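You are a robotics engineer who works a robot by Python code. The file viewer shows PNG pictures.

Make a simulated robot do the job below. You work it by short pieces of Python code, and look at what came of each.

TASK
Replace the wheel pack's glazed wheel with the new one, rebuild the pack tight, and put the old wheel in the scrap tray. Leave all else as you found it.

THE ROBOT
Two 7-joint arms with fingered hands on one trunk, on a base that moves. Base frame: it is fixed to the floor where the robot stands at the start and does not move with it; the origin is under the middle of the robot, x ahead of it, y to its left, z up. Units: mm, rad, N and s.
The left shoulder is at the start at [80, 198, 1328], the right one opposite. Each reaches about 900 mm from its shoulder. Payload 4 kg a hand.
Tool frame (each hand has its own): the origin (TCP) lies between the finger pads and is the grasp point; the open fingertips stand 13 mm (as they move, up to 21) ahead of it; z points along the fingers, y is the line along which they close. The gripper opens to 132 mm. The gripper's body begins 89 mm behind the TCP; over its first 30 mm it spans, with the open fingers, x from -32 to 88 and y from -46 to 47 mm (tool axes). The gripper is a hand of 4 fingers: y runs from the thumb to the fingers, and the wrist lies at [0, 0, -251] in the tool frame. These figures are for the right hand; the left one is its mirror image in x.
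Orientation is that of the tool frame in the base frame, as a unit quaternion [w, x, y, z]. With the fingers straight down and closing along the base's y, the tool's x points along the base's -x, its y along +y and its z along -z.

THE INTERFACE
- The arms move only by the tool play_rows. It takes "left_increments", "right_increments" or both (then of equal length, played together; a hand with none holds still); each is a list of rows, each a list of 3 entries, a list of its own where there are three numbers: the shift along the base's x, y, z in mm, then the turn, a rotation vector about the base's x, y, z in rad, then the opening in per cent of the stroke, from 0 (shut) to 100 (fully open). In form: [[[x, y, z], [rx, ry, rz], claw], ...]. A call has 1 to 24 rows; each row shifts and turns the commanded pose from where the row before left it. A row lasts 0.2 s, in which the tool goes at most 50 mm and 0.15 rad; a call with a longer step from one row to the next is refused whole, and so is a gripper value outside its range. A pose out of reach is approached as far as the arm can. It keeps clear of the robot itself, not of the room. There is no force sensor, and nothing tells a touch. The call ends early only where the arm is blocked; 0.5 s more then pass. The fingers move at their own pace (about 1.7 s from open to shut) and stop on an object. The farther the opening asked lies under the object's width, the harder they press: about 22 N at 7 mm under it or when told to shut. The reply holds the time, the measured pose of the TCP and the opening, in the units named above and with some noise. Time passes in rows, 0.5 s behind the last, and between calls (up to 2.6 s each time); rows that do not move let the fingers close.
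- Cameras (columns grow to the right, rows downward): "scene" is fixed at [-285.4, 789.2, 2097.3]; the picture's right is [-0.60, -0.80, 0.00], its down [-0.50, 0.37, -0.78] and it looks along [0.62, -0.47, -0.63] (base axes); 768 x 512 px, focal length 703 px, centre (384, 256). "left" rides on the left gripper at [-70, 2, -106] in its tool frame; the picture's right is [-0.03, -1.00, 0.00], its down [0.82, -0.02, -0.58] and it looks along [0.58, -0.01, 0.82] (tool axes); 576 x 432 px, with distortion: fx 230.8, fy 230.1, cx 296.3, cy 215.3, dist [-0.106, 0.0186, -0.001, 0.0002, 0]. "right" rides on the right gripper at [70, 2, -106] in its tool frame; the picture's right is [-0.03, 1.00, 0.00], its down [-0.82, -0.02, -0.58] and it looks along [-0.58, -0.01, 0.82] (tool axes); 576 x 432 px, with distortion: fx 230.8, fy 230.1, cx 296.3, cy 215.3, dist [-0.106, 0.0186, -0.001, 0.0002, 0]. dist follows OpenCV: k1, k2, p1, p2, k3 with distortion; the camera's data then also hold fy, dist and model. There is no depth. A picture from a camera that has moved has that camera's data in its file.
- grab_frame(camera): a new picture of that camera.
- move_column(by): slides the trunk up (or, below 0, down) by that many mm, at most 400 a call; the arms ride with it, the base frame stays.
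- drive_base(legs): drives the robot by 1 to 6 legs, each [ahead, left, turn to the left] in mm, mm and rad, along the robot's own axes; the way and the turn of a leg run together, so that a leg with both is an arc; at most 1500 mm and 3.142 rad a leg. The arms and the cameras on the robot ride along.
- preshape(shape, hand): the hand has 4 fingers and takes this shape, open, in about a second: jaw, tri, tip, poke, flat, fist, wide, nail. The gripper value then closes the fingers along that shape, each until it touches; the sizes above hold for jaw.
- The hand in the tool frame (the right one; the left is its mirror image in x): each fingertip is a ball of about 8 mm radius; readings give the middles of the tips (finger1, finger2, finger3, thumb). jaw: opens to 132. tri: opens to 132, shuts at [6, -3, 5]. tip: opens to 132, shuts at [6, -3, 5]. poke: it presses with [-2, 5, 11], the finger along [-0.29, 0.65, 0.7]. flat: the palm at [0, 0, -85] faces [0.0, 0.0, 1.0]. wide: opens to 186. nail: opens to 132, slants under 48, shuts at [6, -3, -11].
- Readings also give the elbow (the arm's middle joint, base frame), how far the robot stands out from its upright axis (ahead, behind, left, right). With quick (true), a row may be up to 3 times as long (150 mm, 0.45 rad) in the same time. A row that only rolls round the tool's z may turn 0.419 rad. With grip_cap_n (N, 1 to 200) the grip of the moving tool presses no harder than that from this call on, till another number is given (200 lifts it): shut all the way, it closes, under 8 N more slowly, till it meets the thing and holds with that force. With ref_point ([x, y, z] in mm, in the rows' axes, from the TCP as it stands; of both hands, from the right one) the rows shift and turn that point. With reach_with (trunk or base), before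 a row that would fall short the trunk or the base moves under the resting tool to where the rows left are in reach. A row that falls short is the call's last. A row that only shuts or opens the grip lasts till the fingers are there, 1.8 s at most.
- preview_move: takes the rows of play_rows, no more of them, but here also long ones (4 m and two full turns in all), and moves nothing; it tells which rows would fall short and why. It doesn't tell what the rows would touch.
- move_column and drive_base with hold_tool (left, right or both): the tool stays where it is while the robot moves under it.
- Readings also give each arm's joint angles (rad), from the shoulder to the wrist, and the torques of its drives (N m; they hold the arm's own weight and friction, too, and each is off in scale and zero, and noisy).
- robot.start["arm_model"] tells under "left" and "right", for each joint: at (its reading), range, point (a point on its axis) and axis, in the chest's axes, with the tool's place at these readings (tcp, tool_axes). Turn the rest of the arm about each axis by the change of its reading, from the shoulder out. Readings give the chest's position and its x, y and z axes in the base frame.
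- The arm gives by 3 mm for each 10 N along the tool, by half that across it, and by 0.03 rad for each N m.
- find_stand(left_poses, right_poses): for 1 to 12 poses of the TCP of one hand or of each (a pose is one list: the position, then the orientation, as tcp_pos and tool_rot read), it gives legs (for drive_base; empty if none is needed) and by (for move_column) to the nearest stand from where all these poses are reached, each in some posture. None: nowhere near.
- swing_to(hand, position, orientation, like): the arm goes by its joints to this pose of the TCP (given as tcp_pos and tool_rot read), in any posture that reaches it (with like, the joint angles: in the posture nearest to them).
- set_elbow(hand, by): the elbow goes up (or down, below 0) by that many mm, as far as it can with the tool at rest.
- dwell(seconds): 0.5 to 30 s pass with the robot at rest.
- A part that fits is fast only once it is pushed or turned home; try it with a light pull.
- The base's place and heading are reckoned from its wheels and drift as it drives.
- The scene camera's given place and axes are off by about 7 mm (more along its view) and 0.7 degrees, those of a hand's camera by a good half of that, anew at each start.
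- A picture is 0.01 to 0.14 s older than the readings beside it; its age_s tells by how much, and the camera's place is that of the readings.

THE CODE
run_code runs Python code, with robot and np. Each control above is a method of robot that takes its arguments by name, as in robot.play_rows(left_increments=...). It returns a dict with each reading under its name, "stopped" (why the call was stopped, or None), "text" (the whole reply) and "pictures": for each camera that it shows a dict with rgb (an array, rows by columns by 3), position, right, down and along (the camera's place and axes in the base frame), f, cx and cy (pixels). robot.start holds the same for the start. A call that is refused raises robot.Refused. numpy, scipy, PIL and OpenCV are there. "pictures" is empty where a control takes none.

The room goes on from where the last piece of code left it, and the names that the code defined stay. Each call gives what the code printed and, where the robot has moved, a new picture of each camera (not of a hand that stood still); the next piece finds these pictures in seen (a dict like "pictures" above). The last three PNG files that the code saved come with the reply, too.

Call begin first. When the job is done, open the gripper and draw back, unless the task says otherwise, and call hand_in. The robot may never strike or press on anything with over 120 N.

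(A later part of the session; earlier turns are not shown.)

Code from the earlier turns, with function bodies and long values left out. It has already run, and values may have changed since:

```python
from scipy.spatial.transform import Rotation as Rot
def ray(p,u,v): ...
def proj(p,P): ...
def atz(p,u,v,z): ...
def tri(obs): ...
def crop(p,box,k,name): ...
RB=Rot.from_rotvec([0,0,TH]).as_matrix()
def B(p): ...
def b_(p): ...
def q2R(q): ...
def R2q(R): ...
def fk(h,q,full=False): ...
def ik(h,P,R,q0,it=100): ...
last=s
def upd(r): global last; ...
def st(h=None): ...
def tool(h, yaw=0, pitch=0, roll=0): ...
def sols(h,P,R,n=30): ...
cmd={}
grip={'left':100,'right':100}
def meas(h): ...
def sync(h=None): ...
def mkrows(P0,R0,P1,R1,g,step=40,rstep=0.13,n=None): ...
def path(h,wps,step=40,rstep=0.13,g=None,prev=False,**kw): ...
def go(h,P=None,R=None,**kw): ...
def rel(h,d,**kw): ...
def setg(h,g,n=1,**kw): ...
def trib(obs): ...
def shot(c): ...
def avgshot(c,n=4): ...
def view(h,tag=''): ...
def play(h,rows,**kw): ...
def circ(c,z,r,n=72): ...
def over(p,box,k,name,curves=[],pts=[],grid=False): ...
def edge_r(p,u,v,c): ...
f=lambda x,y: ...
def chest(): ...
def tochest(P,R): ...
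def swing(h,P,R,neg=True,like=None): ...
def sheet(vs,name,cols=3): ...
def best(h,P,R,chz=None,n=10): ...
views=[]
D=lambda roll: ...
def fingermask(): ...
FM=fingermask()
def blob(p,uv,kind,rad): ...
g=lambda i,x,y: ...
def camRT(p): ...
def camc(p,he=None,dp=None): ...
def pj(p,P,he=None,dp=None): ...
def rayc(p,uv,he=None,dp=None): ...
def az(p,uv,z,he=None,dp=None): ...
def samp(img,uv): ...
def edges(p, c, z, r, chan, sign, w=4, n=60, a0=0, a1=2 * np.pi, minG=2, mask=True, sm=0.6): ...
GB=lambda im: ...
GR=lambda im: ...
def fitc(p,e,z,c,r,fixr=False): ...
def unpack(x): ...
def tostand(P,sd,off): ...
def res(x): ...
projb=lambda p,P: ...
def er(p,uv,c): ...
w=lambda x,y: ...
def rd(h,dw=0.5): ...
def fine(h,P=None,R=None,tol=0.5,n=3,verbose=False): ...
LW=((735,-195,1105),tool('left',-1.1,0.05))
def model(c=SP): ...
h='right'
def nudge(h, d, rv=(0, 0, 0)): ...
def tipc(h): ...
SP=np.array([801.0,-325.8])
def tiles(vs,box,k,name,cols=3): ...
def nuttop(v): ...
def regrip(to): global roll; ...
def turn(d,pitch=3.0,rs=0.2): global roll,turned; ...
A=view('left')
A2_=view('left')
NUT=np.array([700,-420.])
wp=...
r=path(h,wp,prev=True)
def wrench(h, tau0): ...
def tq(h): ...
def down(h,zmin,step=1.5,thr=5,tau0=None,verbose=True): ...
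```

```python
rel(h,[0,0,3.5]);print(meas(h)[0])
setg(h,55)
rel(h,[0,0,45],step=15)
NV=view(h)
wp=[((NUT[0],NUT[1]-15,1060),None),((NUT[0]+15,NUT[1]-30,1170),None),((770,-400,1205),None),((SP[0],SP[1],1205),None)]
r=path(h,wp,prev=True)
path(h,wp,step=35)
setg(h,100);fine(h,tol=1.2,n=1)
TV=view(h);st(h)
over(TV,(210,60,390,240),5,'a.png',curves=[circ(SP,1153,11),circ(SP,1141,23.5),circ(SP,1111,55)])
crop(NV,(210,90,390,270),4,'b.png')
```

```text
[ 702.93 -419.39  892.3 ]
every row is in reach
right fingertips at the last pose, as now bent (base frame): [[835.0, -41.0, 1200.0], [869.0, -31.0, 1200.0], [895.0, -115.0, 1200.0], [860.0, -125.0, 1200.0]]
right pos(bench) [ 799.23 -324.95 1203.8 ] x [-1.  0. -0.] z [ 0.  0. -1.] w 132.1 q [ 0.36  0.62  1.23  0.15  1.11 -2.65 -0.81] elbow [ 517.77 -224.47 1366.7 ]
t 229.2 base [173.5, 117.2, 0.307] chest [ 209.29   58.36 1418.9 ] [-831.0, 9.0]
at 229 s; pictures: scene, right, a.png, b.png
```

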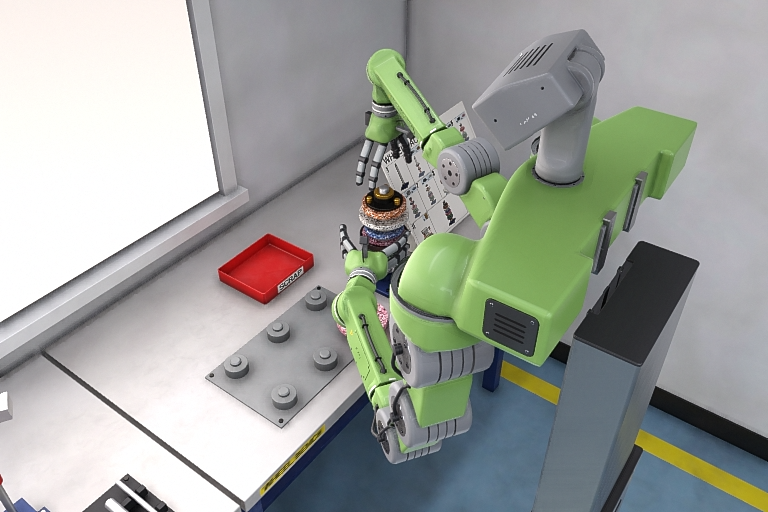

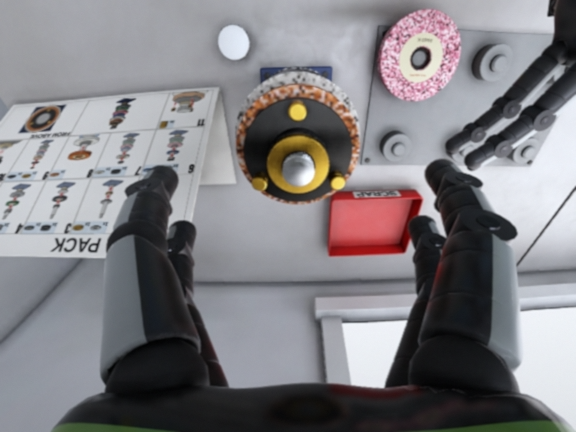

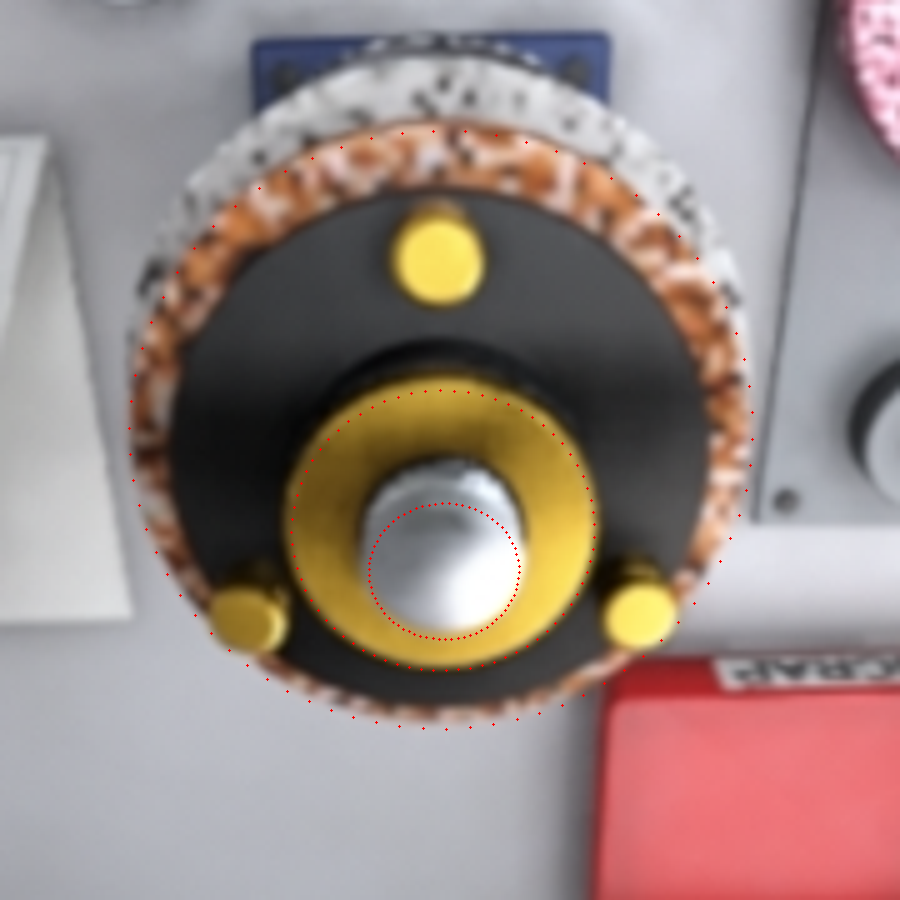

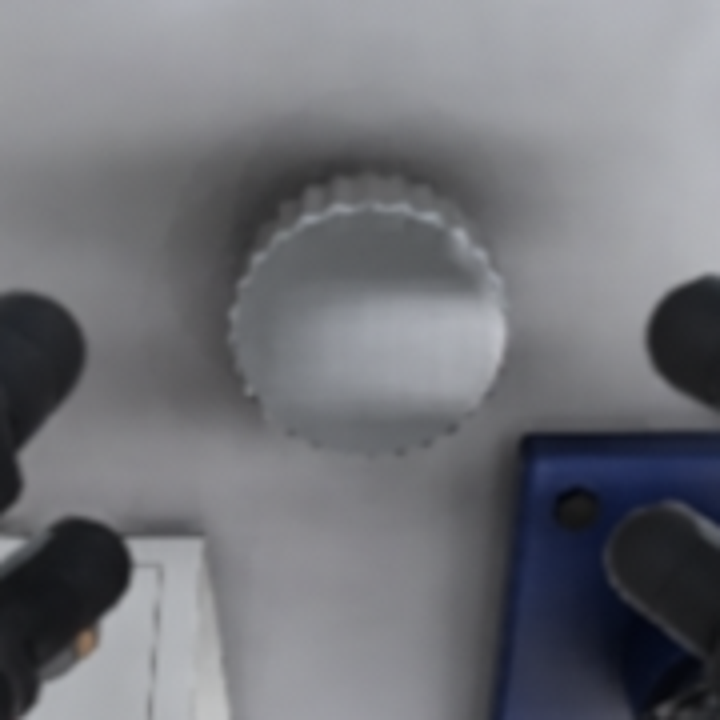

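```python
pegs0={'BR':(876,-133),'BM':(877,10),'BL':(878,152),'FM':(728,10),'FL':(730,152)}
for i in [1,2,3,4]:
    v=views[i]
    for k,c in pegs0.items():
        uv=pj(v,np.r_[c,895])[0]
        if not(20<uv[0]<556 and 20<uv[1]<400) or FM[int(uv[1]),int(uv[0])]: continue
        print(i,k,uv)
over(views[4],(100,100,400,300),5,'a.png',curves=[circ(c,z,r,36) for c in pegs0.values() for z,r in [(889,27),(897,11)]]+[circ((726.9,-134.6),905,r) for r in (16.5,60)])
over(views[1],(130,50,520,260),4,'b.png',curves=[circ(c,z,r,36) for c in pegs0.values() for z,r in [(889,27),(897,11)]]+[circ((726.9,-134.6),905,r) for r in (16.5,60)])
```

```text
1 BR [236.38 237.36]
1 BM [339.16 235.58]
1 FM [349.87 124.67]
1 FL [478.15 127.67]
2 BR [363.59 209.47]
2 BM [383.42  82.08]
2 FM [223.51  86.78]
3 BR [388.78 102.5 ]
3 BM [257.13  75.16]
3 BL [120.69  55.62]
3 FM [248.08 197.78]
4 BR [352.85 150.06]
4 BM [239.64 141.14]
4 BL [130.93 135.79]
4 FM [233.56 259.08]
at 229 s; pictures: a.png, b.png
```

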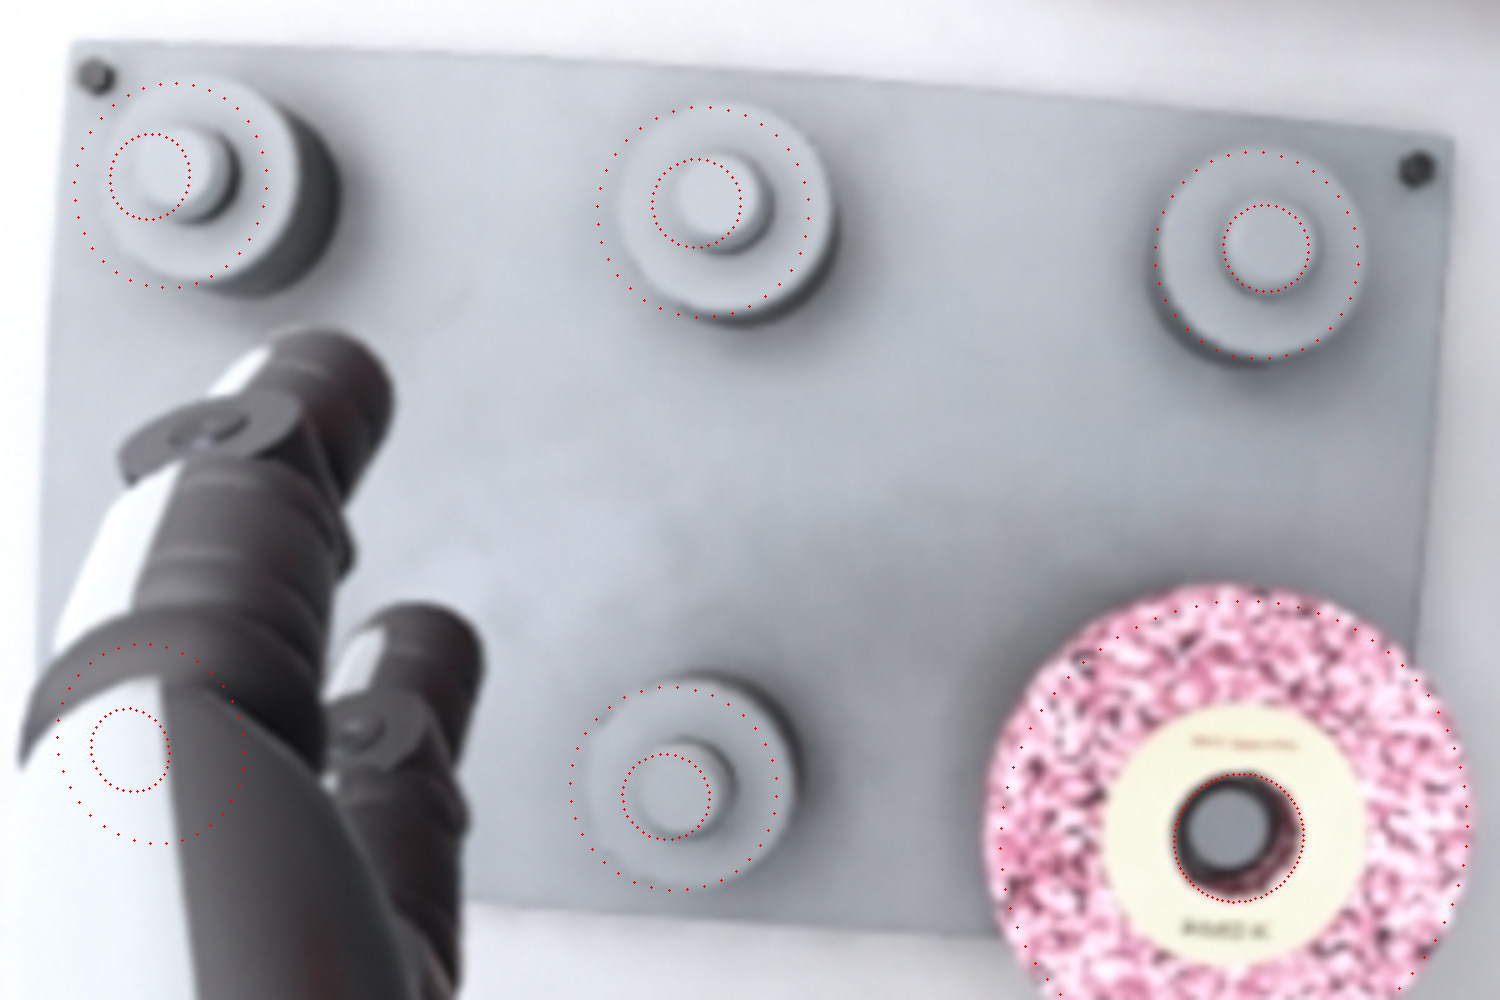

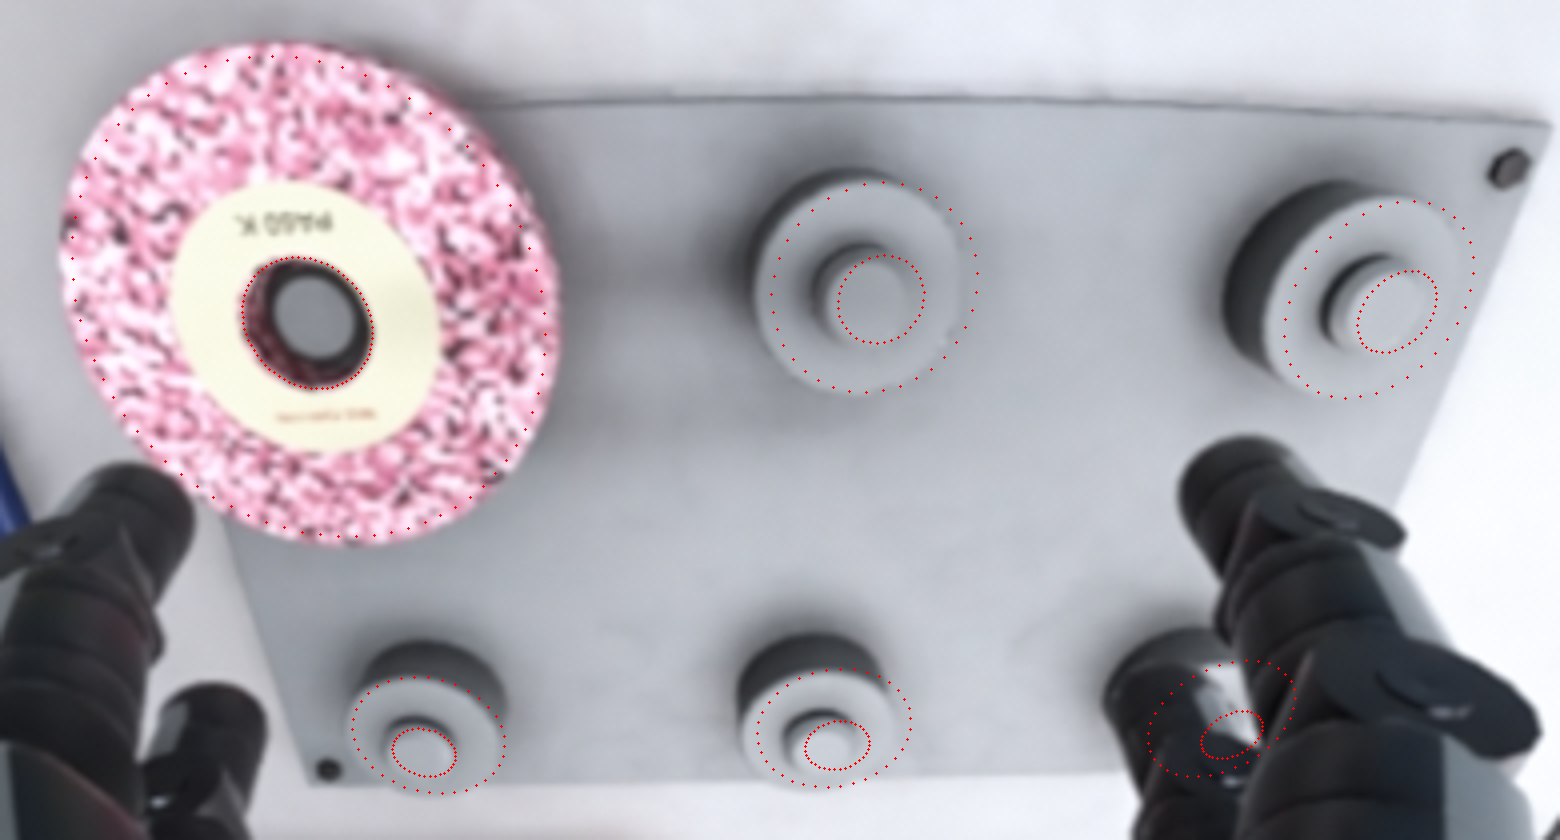

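```python
PEG={'BR':np.array([876.5,-134.]),'BM':np.array([877.7,5.]),'BL':np.array([879,143.]),'FM':np.array([728.5,5.3]),'FL':np.array([730,145.]),'FR':np.array([727.2,-134.4])}
RO=-2.36
go(h,np.r_[SP,1170],D(RO))
go(h,np.r_[SP,1130],step=20);fine(h,tol=1.2,n=1)
go(h,np.r_[SP,1108],step=12);print(meas(h)[0]);fine(h,tol=1.2,n=1);print(meas(h)[0])
setg(h,86)
A=view('left');Ar=view('right')
crop(A,(200,20,400,220),5,'a.png')
```

```text
[ 799.   -324.67 1106.5 ]
[ 802.92 -325.54 1109.  ]
at 235 s; pictures: scene, right, a.png
```

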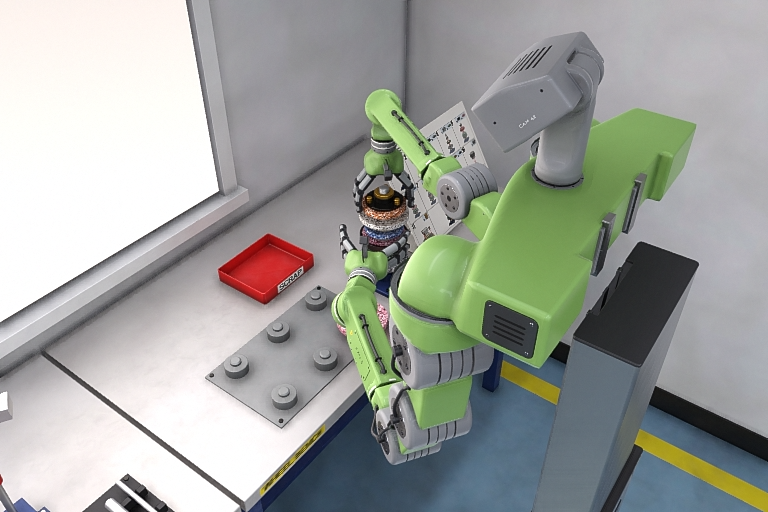

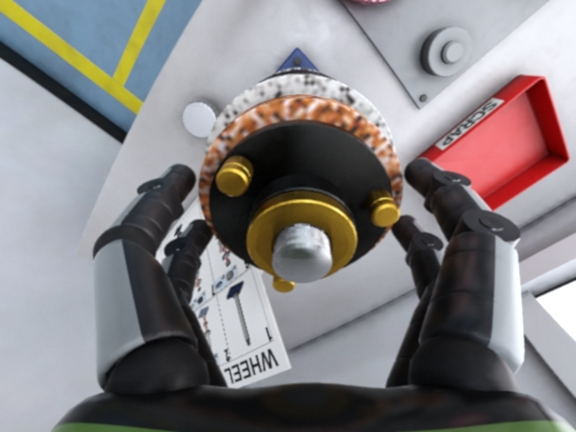

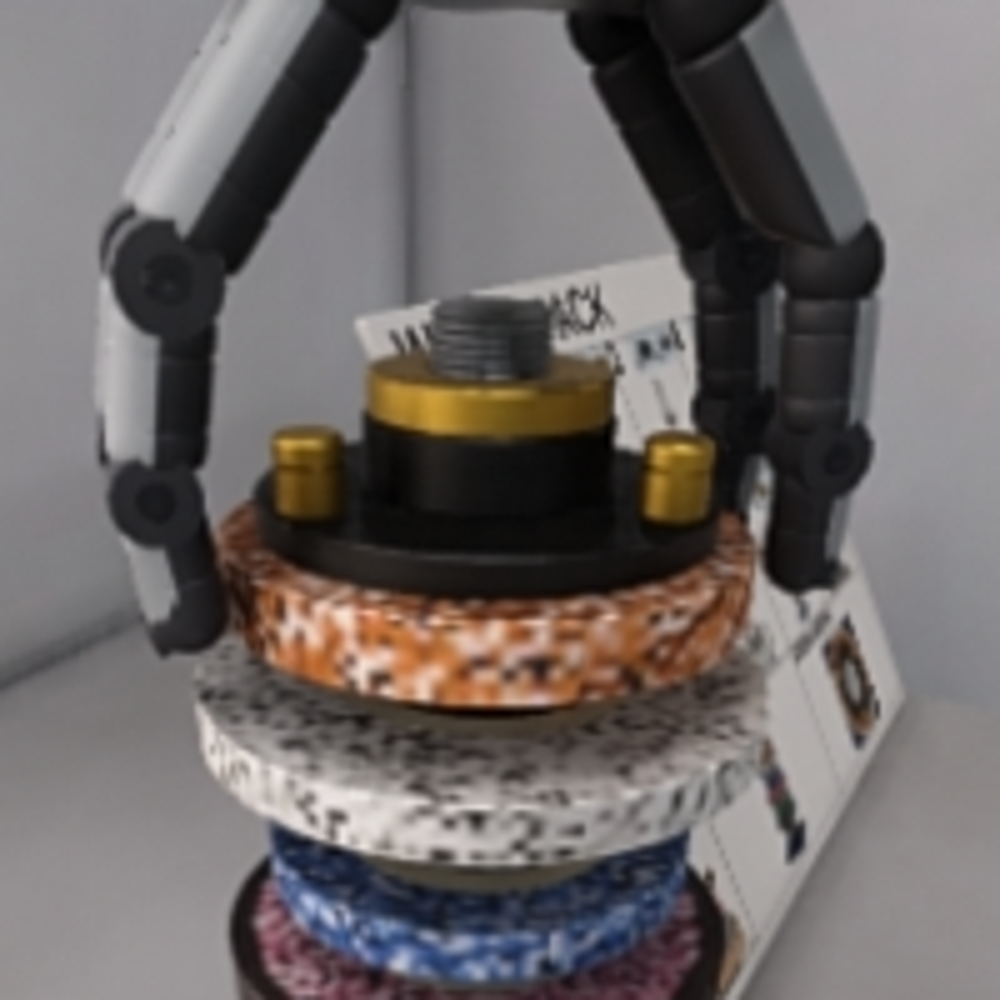

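```python
setg(h,60);setg(h,60,n=2);print(tipc(h),last['right_grip_width'],last['right_fingertips'])
O0=view('right');O0['pose']=meas(h)
t0=tq(h)
for i in range(4):
    rel(h,[0,0,2.5]);print(cmd[h][0][2],meas(h)[0],wrench(h,t0))
A=view('left')
crop(A,(200,20,400,220),5,'a.png')
```

```text
centre in tool [ 1.19 -0.01] R 59.6 -> bench [ 800.   -325.65 1110.01] 97.1 [[18.1, 56.8, 5.5], [-18.2, 56.7, 5.8], [-18.0, -56.1, 5.2], [19.7, -57.0, 5.7]]
1110.5 [ 800.8  -326.67 1110.1 ] [ 0.99  0.36 -2.17]
1113.0 [ 801.01 -326.32 1110.7 ] [-1.3   0.41 -6.61]
1115.5 [ 802.21 -327.52 1111.  ] [-2.42 -1.   -8.83]
1118.0 [ 802.38 -325.59 1114.5 ] [-3.48 -0.76 -9.43]
at 239 s; pictures: scene, right, a.png
```

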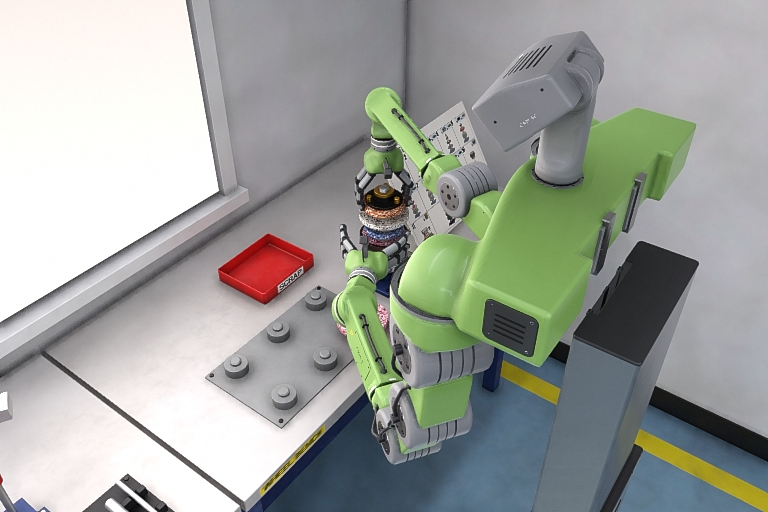

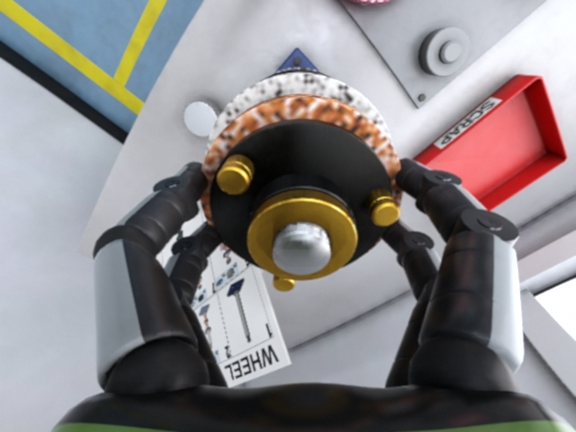

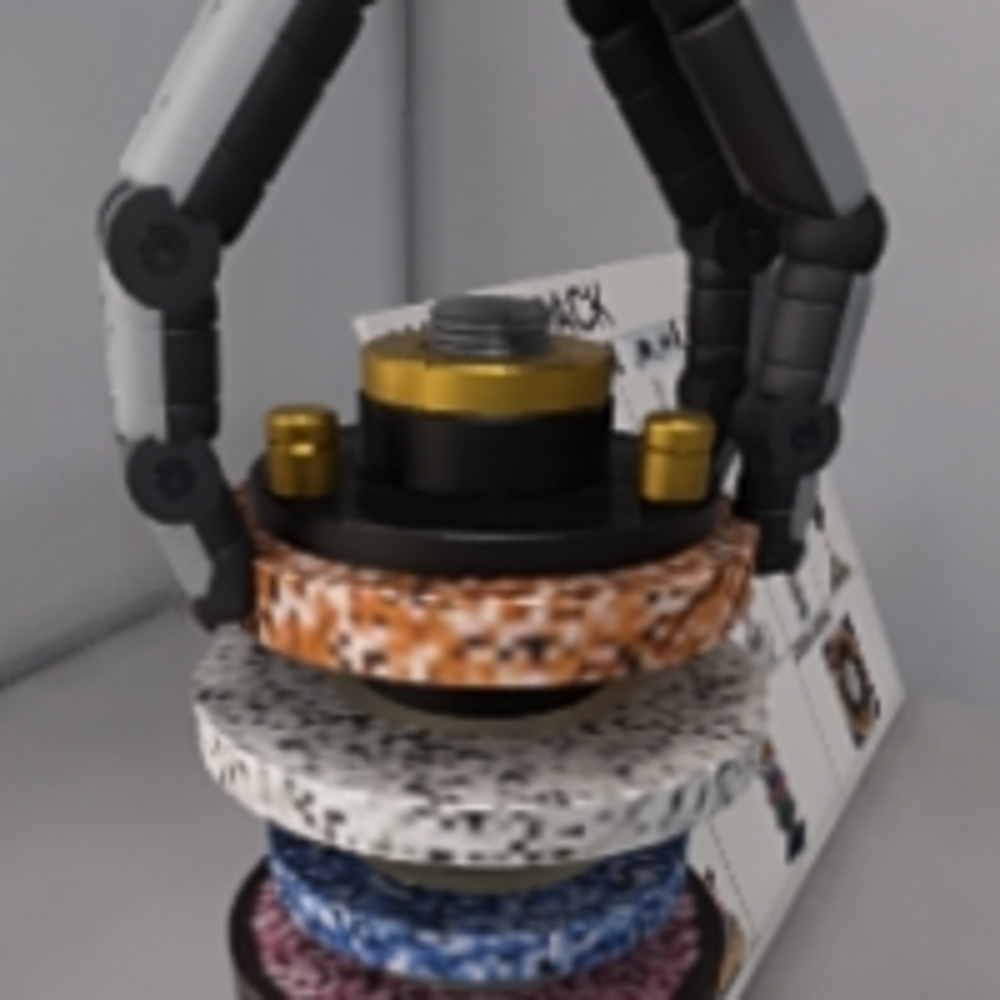

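```python
def lift(h,ztop,t0,step=8,sub=3,fmax=20,keep=None):
    while cmd[h][0][2]<ztop-1e-6:
        d=min(step,ztop-cmd[h][0][2]);rel(h,[0,0,d],step=sub)
        F=wrench(h,t0);P,R=meas(h);print('%.1f'%cmd[h][0][2],P,'F',F,'tilt',Rot.from_matrix(R@cmd[h][1].T).as_rotvec()*1000)
        if keep is not None: keep.append(view(h))
        if np.linalg.norm(F)>fmax: raise RuntimeError('force')
Oup=[]
lift(h,1192,t0,step=10,keep=Oup)
A=view('left')
crop(A,(200,0,400,200),6,'a.png')
tiles([O0]+Oup,(220,140,380,300),3,'b.png')
```

```text
1128.0 [ 802.53 -327.51 1124.3 ] F [-4.25  0.32 -9.54] tilt [ 6.51  3.1  -3.33]
1138.0 [ 802.26 -327.01 1135.3 ] F [-1.33 -1.12 -8.64] tilt [ 6.51  3.1  -3.33]
1148.0 [ 804.52 -325.4  1145.2 ] F [ 1.23  0.21 -7.85] tilt [ 4.79  4.13 -5.27]
1158.0 [ 801.05 -326.54 1158.4 ] F [ 0.34  0.51 -6.86] tilt [ 2.05  3.43 -7.21]
1168.0 [ 802.14 -327.08 1169.4 ] F [ 0.34  0.52 -7.17] tilt [ 3.07  5.15 -5.27]
1178.0 [ 802.12 -325.4  1179.9 ] F [ 0.5   0.65 -6.46] tilt [ 3.07  5.15 -5.27]
1188.0 [ 802.59 -325.23 1189.8 ] F [ 0.85  0.33 -7.21] tilt [ 3.07  5.15 -5.27]
1192.0 [ 801.55 -325.23 1193.2 ] F [ 0.34  0.59 -7.08] tilt [ 3.07  5.15 -5.27]
at 250 s; pictures: scene, right, a.png, b.png
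```

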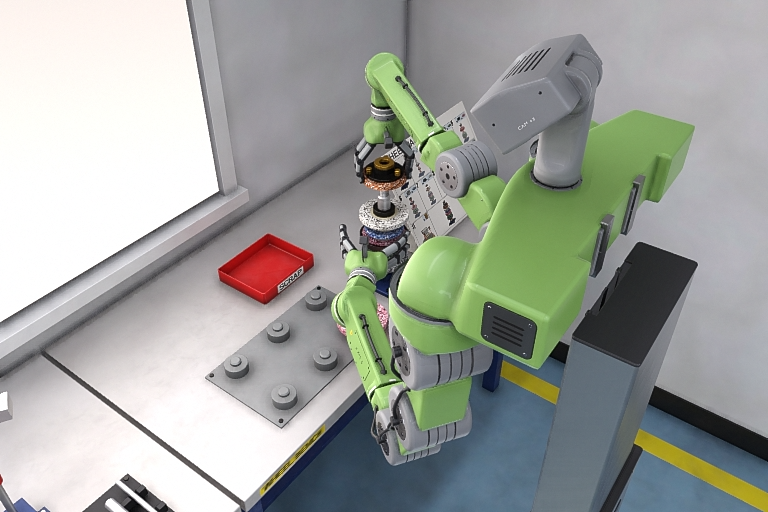

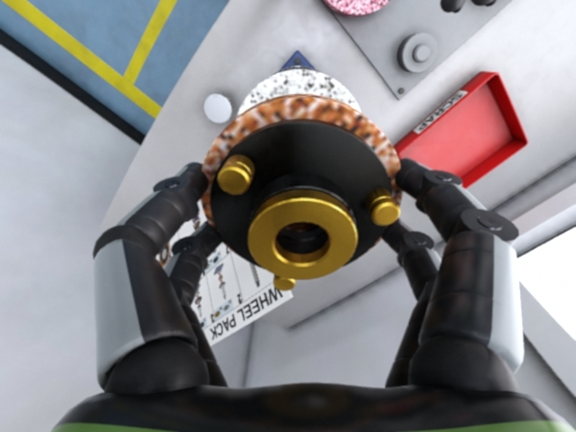

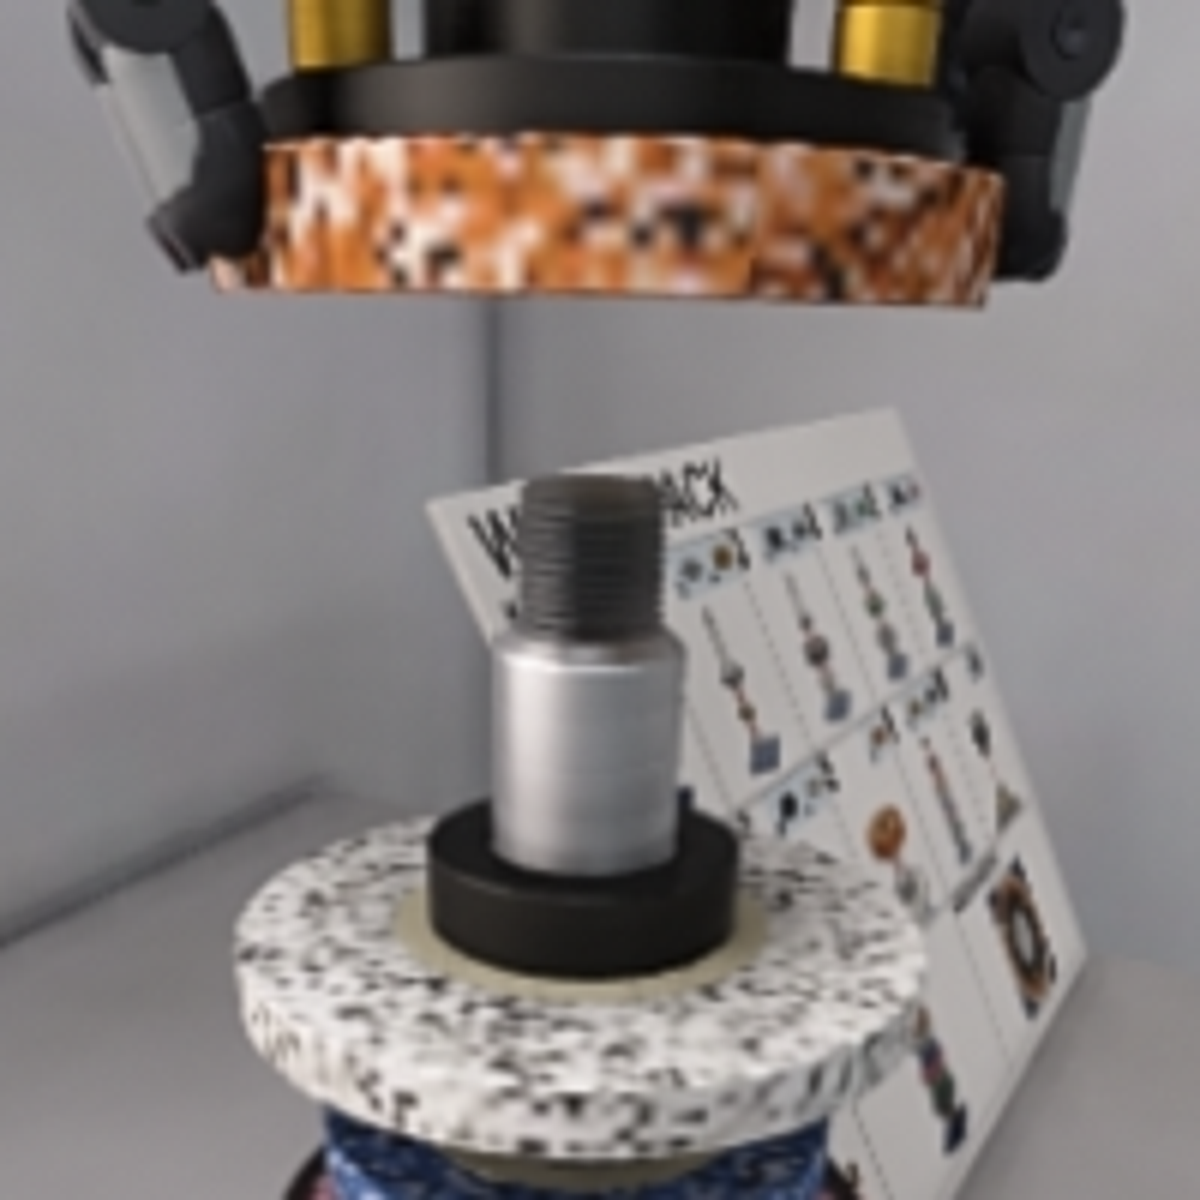

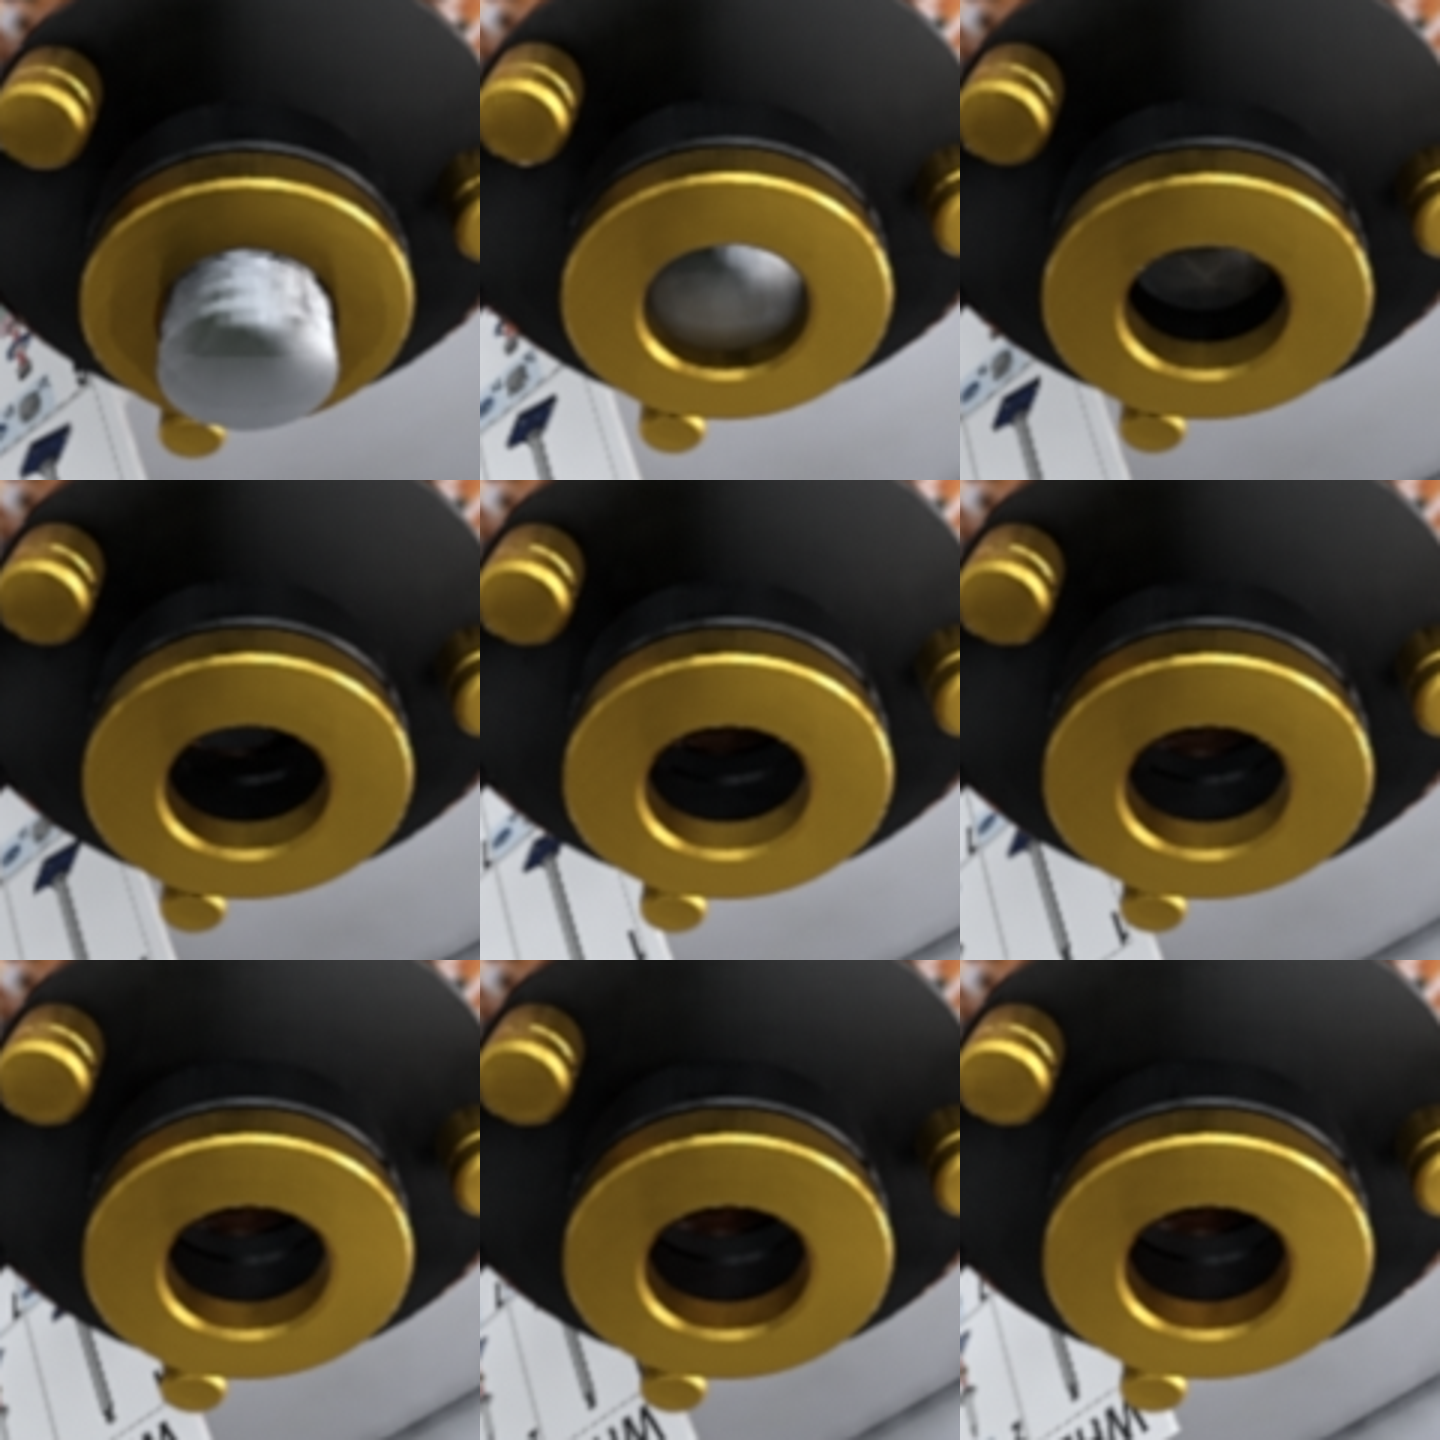

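```python
LPARK=((690,340,1130),tool('left',-0.5,0.4))
def lpark(): path('left',[((730,-60,1130),tool('left',-1.0,0.15)),((730,150,1150),tool('left',-0.7,0.3)),LPARK],step=30)
def lwatch(): path('left',[((730,150,1150),tool('left',-0.7,0.3)),((730,-60,1130),tool('left',-1.0,0.15)),LW],step=30)
lpark()
def smooth(h,P1,R1=None,vmax=20,rmax=0.06):
    # eased straight move for loose loads
    P0,R0=cmd[h];P1=np.array(P1,float);R1=R0 if R1 is None else R1
    d=B(P1-P0);rv=B(Rot.from_matrix(R1@R0.T).as_rotvec())
    n=int(max(3,np.ceil(1.5*np.linalg.norm(d)/vmax),np.ceil(1.5*np.linalg.norm(rv)/rmax)))
    if n>24:
        k=int(np.ceil(n/24))
        for i in range(1,k+1):
            smooth(h,P0+(P1-P0)*i/k,Rot.from_rotvec(b_(rv)*i/k).as_matrix()@R0,vmax*1.01,rmax*1.01)
        return
    u=np.linspace(0,1,n+1);w_=np.diff(3*u**2-2*u**3)
    play(h,[[(d*a).tolist(),(rv*a).tolist(),float(grip[h])] for a in w_]);cmd[h]=(P1,R1)
wp=[((850,-170,1192),None),((876.5,-134,1120),None),((876.5,-134,900),None)]
r=path(h,wp,prev=True)
```

```text
every row is in reach
right fingertips at the last pose, as now bent (base frame): [[888.0, 183.0, 895.0], [920.0, 166.0, 895.0], [869.0, 71.0, 896.0], [836.0, 87.0, 895.0]]
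at 255 s; pictures: scene, left
```

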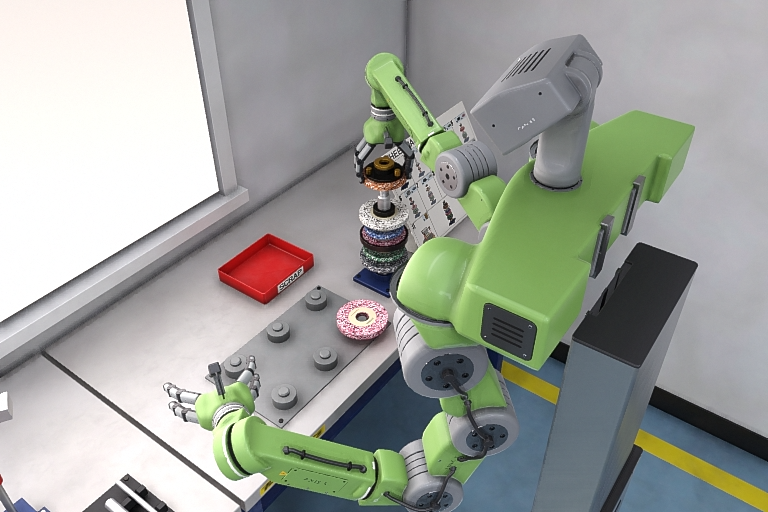

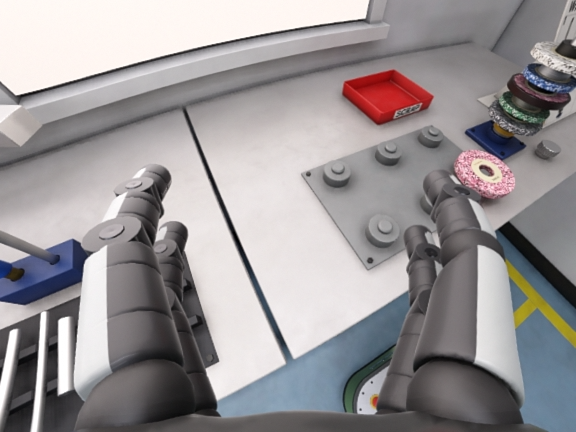

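```python
smooth(h,(860,-160,1192))
smooth(h,np.r_[PEG['BR'],1060])
smooth(h,np.r_[PEG['BR'],925])
print(meas(h)[0]);fine(h,tol=1.2,n=1);print(meas(h)[0])
smooth(h,np.r_[PEG['BR'],915],vmax=5);print(meas(h)[0])
print(down(h,895,step=2,thr=7))
A=view('left');crop(A,(380,80,520,220),6,'a.png')
```

```text
[ 877.31 -132.62  926.8 ]
[ 876.15 -135.09  924.4 ]
[ 876.66 -135.45  914.8 ]
cmd z 911.0 [ 877.09 -133.7   911.1 ] F [ 0.1   0.31 -0.4 ]
cmd z 909.0 [ 876.7  -135.67  907.9 ] F [ 0.18  0.57 -0.45]
cmd z 907.0 [ 876.09 -134.24  907.2 ] F [-0.84  1.24  5.34]
cmd z 905.0 [ 876.12 -134.14  907.1 ] F [-0.01 -1.48  8.02]
True
at 270 s; pictures: scene, right, a.png
```

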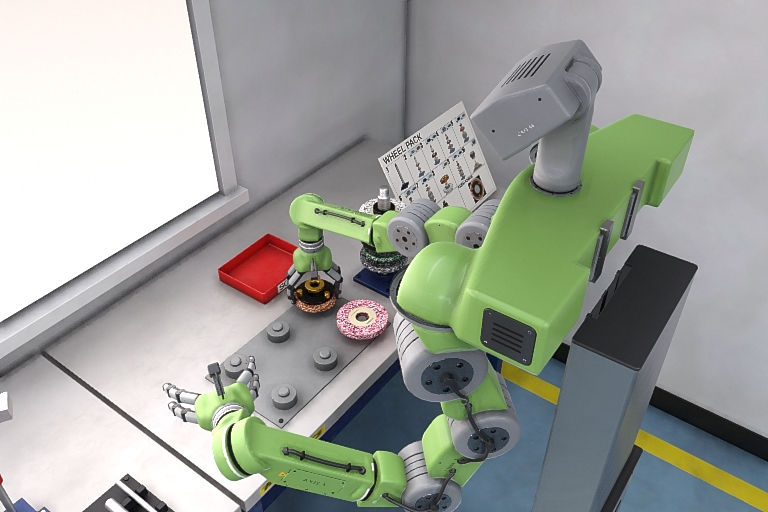

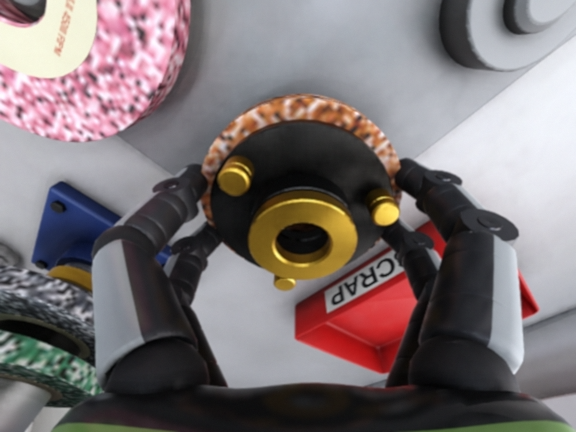

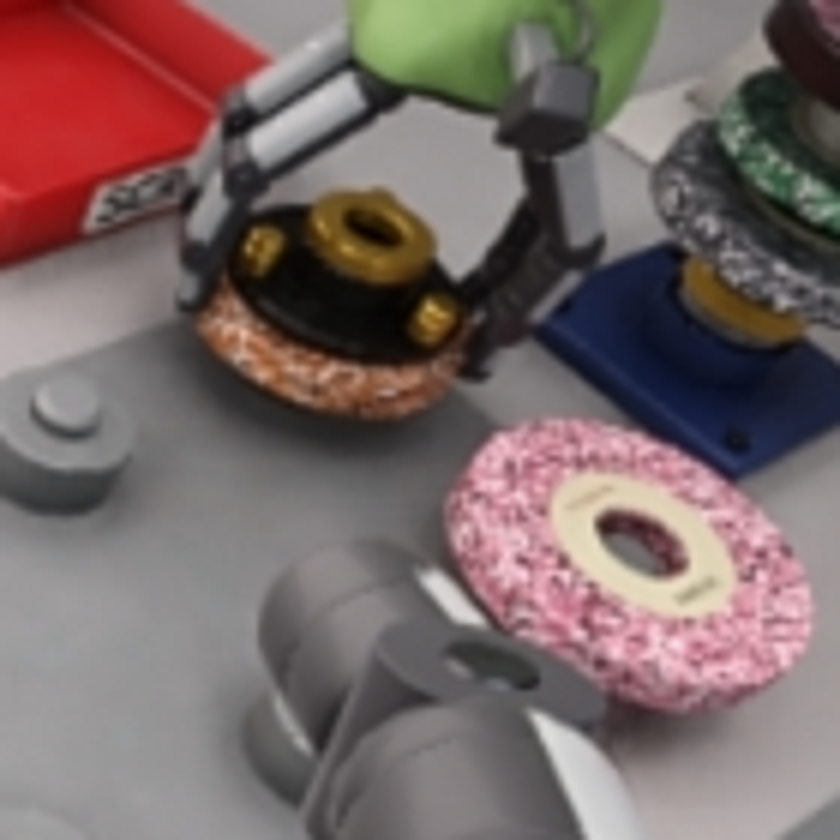

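```python
OP=view(h);OP['pose']=meas(h)
setg(h,90)
OP2=view(h)
go(h,np.r_[PEG['BR'],960],step=15);OP3=view(h)
path(h,[(np.r_[PEG['BR'],1120],None),((860,-170,1190),None),(np.r_[SP,1190],None)],g=100)
fine(h,tol=1.2,n=1)
WV=view(h)
over(WV,(200,60,400,240),5,'a.png',curves=[circ(SP,1153,12),circ(SP,1095,27),circ(SP,1080,62.5)])
tiles([OP,OP2,OP3],(190,80,410,300),2.5,'b.png')
```

```text
at 277 s; pictures: scene, right, a.png, b.png
```

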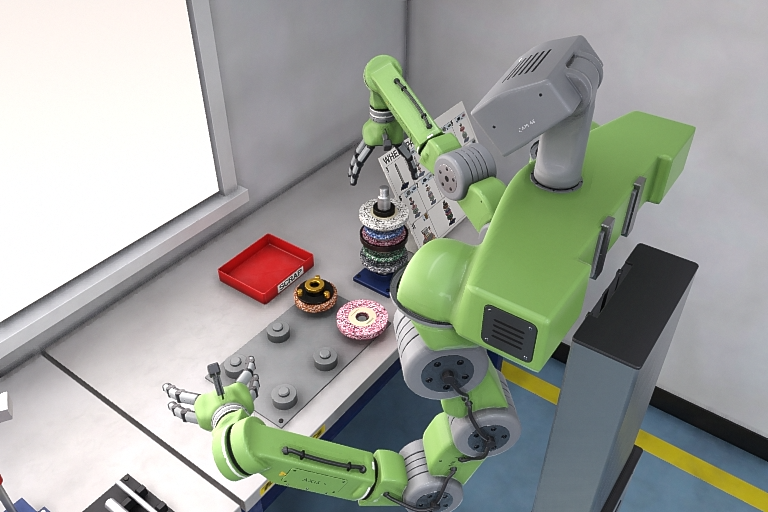

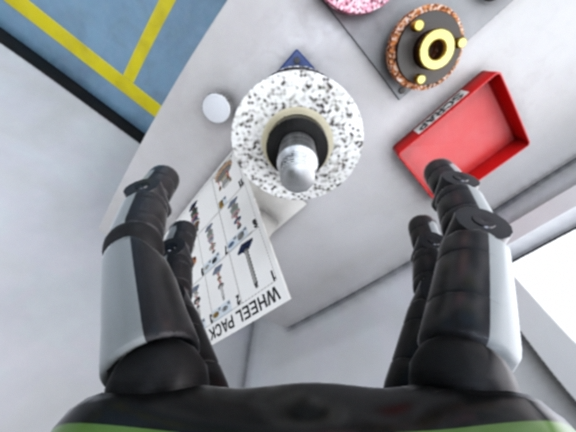

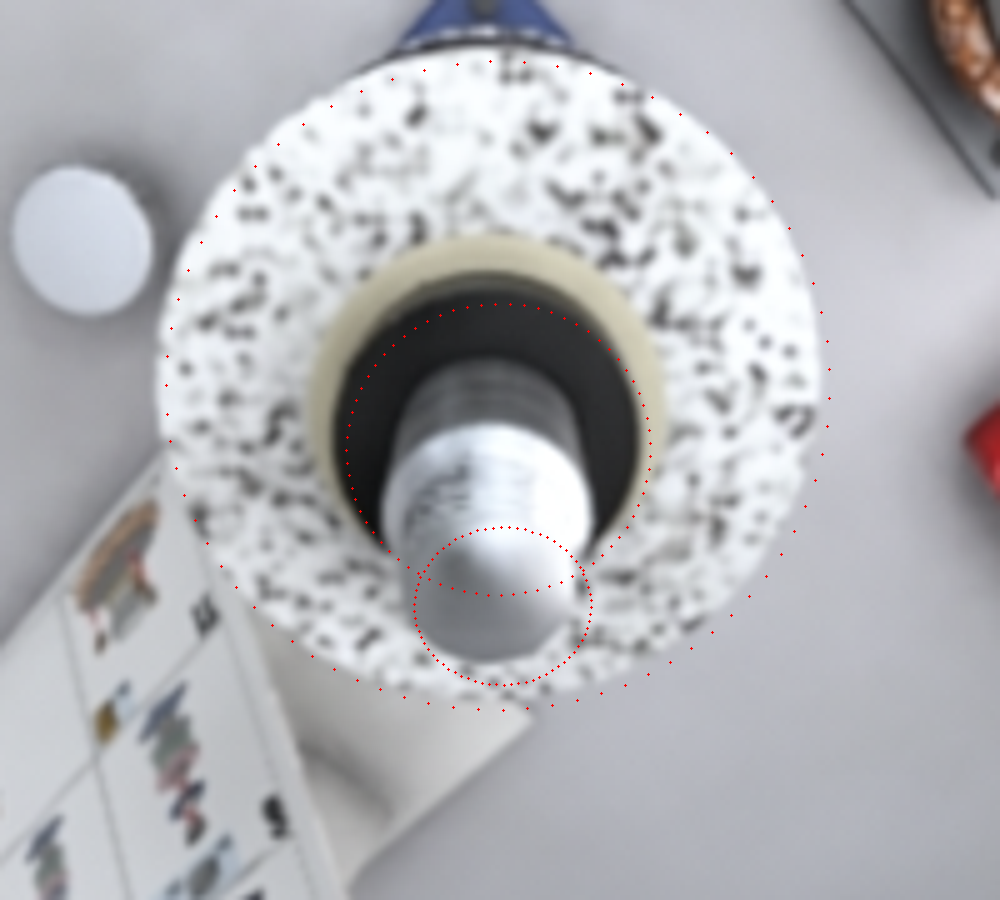

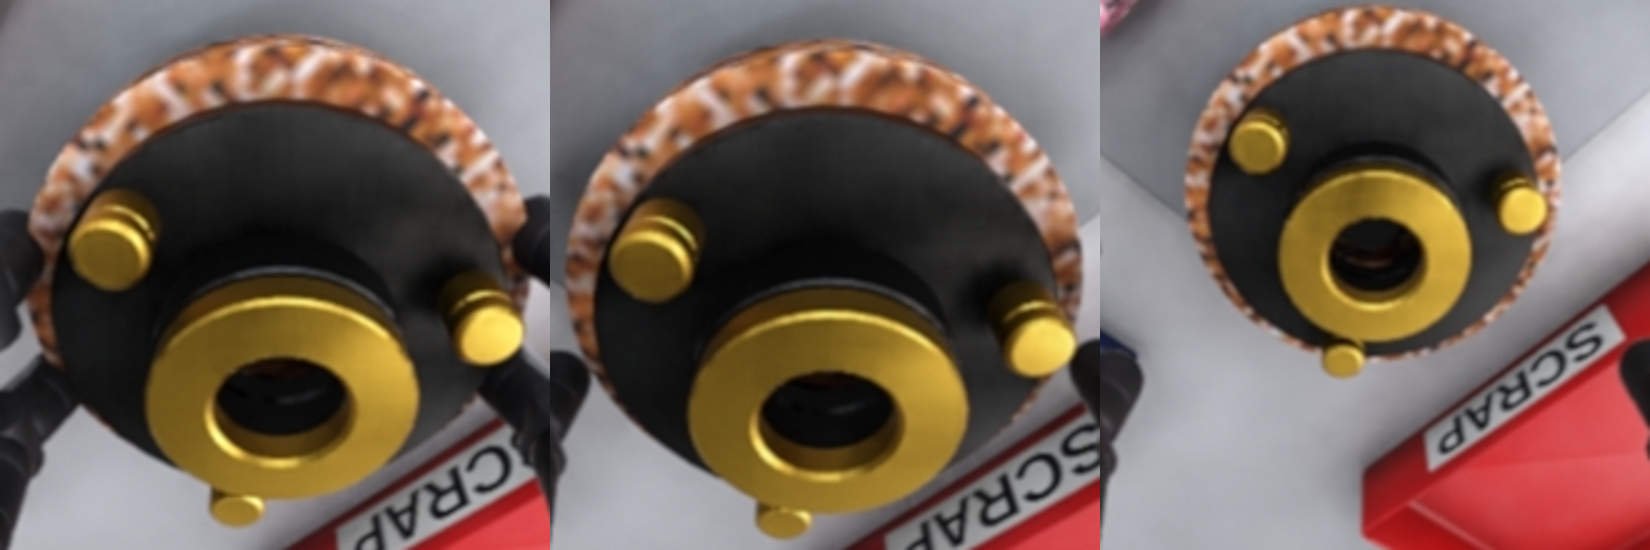

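```python
def loc(p,c,z,r,chan,sign,ws=(7,3,2),minG=2,sm=0.8,a0=0,a1=2*np.pi,fixr=False,mask=True):
    c=np.array(c[:2],float)
    for w_ in ws:
        e=edges(p,c,z,r,chan,sign,w=w_,minG=minG,sm=sm,a0=a0,a1=a1,mask=mask,n=72)
        x,m,n=fitc(p,e,z,c,r,fixr);c=x[:2];r=r if fixr else x[2]
    return np.r_[c,r],m,n
def toolpose(p):
    # TCP pose belonging to the picture
    t,R=camRT(p);sg=1 if p['hand']=='right' else -1
    return t,R
print(WV['tcp'][0],loc(WV,SP,1080,34.5,GB,-1,a0=0.6,a1=0.6+3.6))
upd(robot.dwell(seconds=2));W2=view(h)
print(W2['tcp'][0],loc(W2,SP,1080,34.5,GB,-1,a0=0.6,a1=0.6+3.6))
go(h,np.r_[SP,1140],step=20);W3=view(h)
print(W3['tcp'][0],loc(W3,SP,1080,34.5,GB,-1,a0=0.6,a1=0.6+3.6))
over(W3,(180,60,420,300),4,'a.png',curves=[circ(SP,1153,12),circ(SP,1095,27),circ(SP,1080,62.5),circ(SP,1080,34.5)])
```

```text
[ 802.75 -322.98 1191.2 ] (array([ 798.25, -325.86,   33.82]), np.float64(0.09263836746749377), 72)
[ 802.15 -324.26 1190.6 ] (array([ 799.96, -325.25,   33.81]), np.float64(0.08889787939074623), 72)
[ 799.89 -323.79 1141.2 ] (array([ 799.28, -325.71,   33.83]), np.float64(0.07361928985659105), 72)
at 280 s; pictures: scene, right, a.png
```

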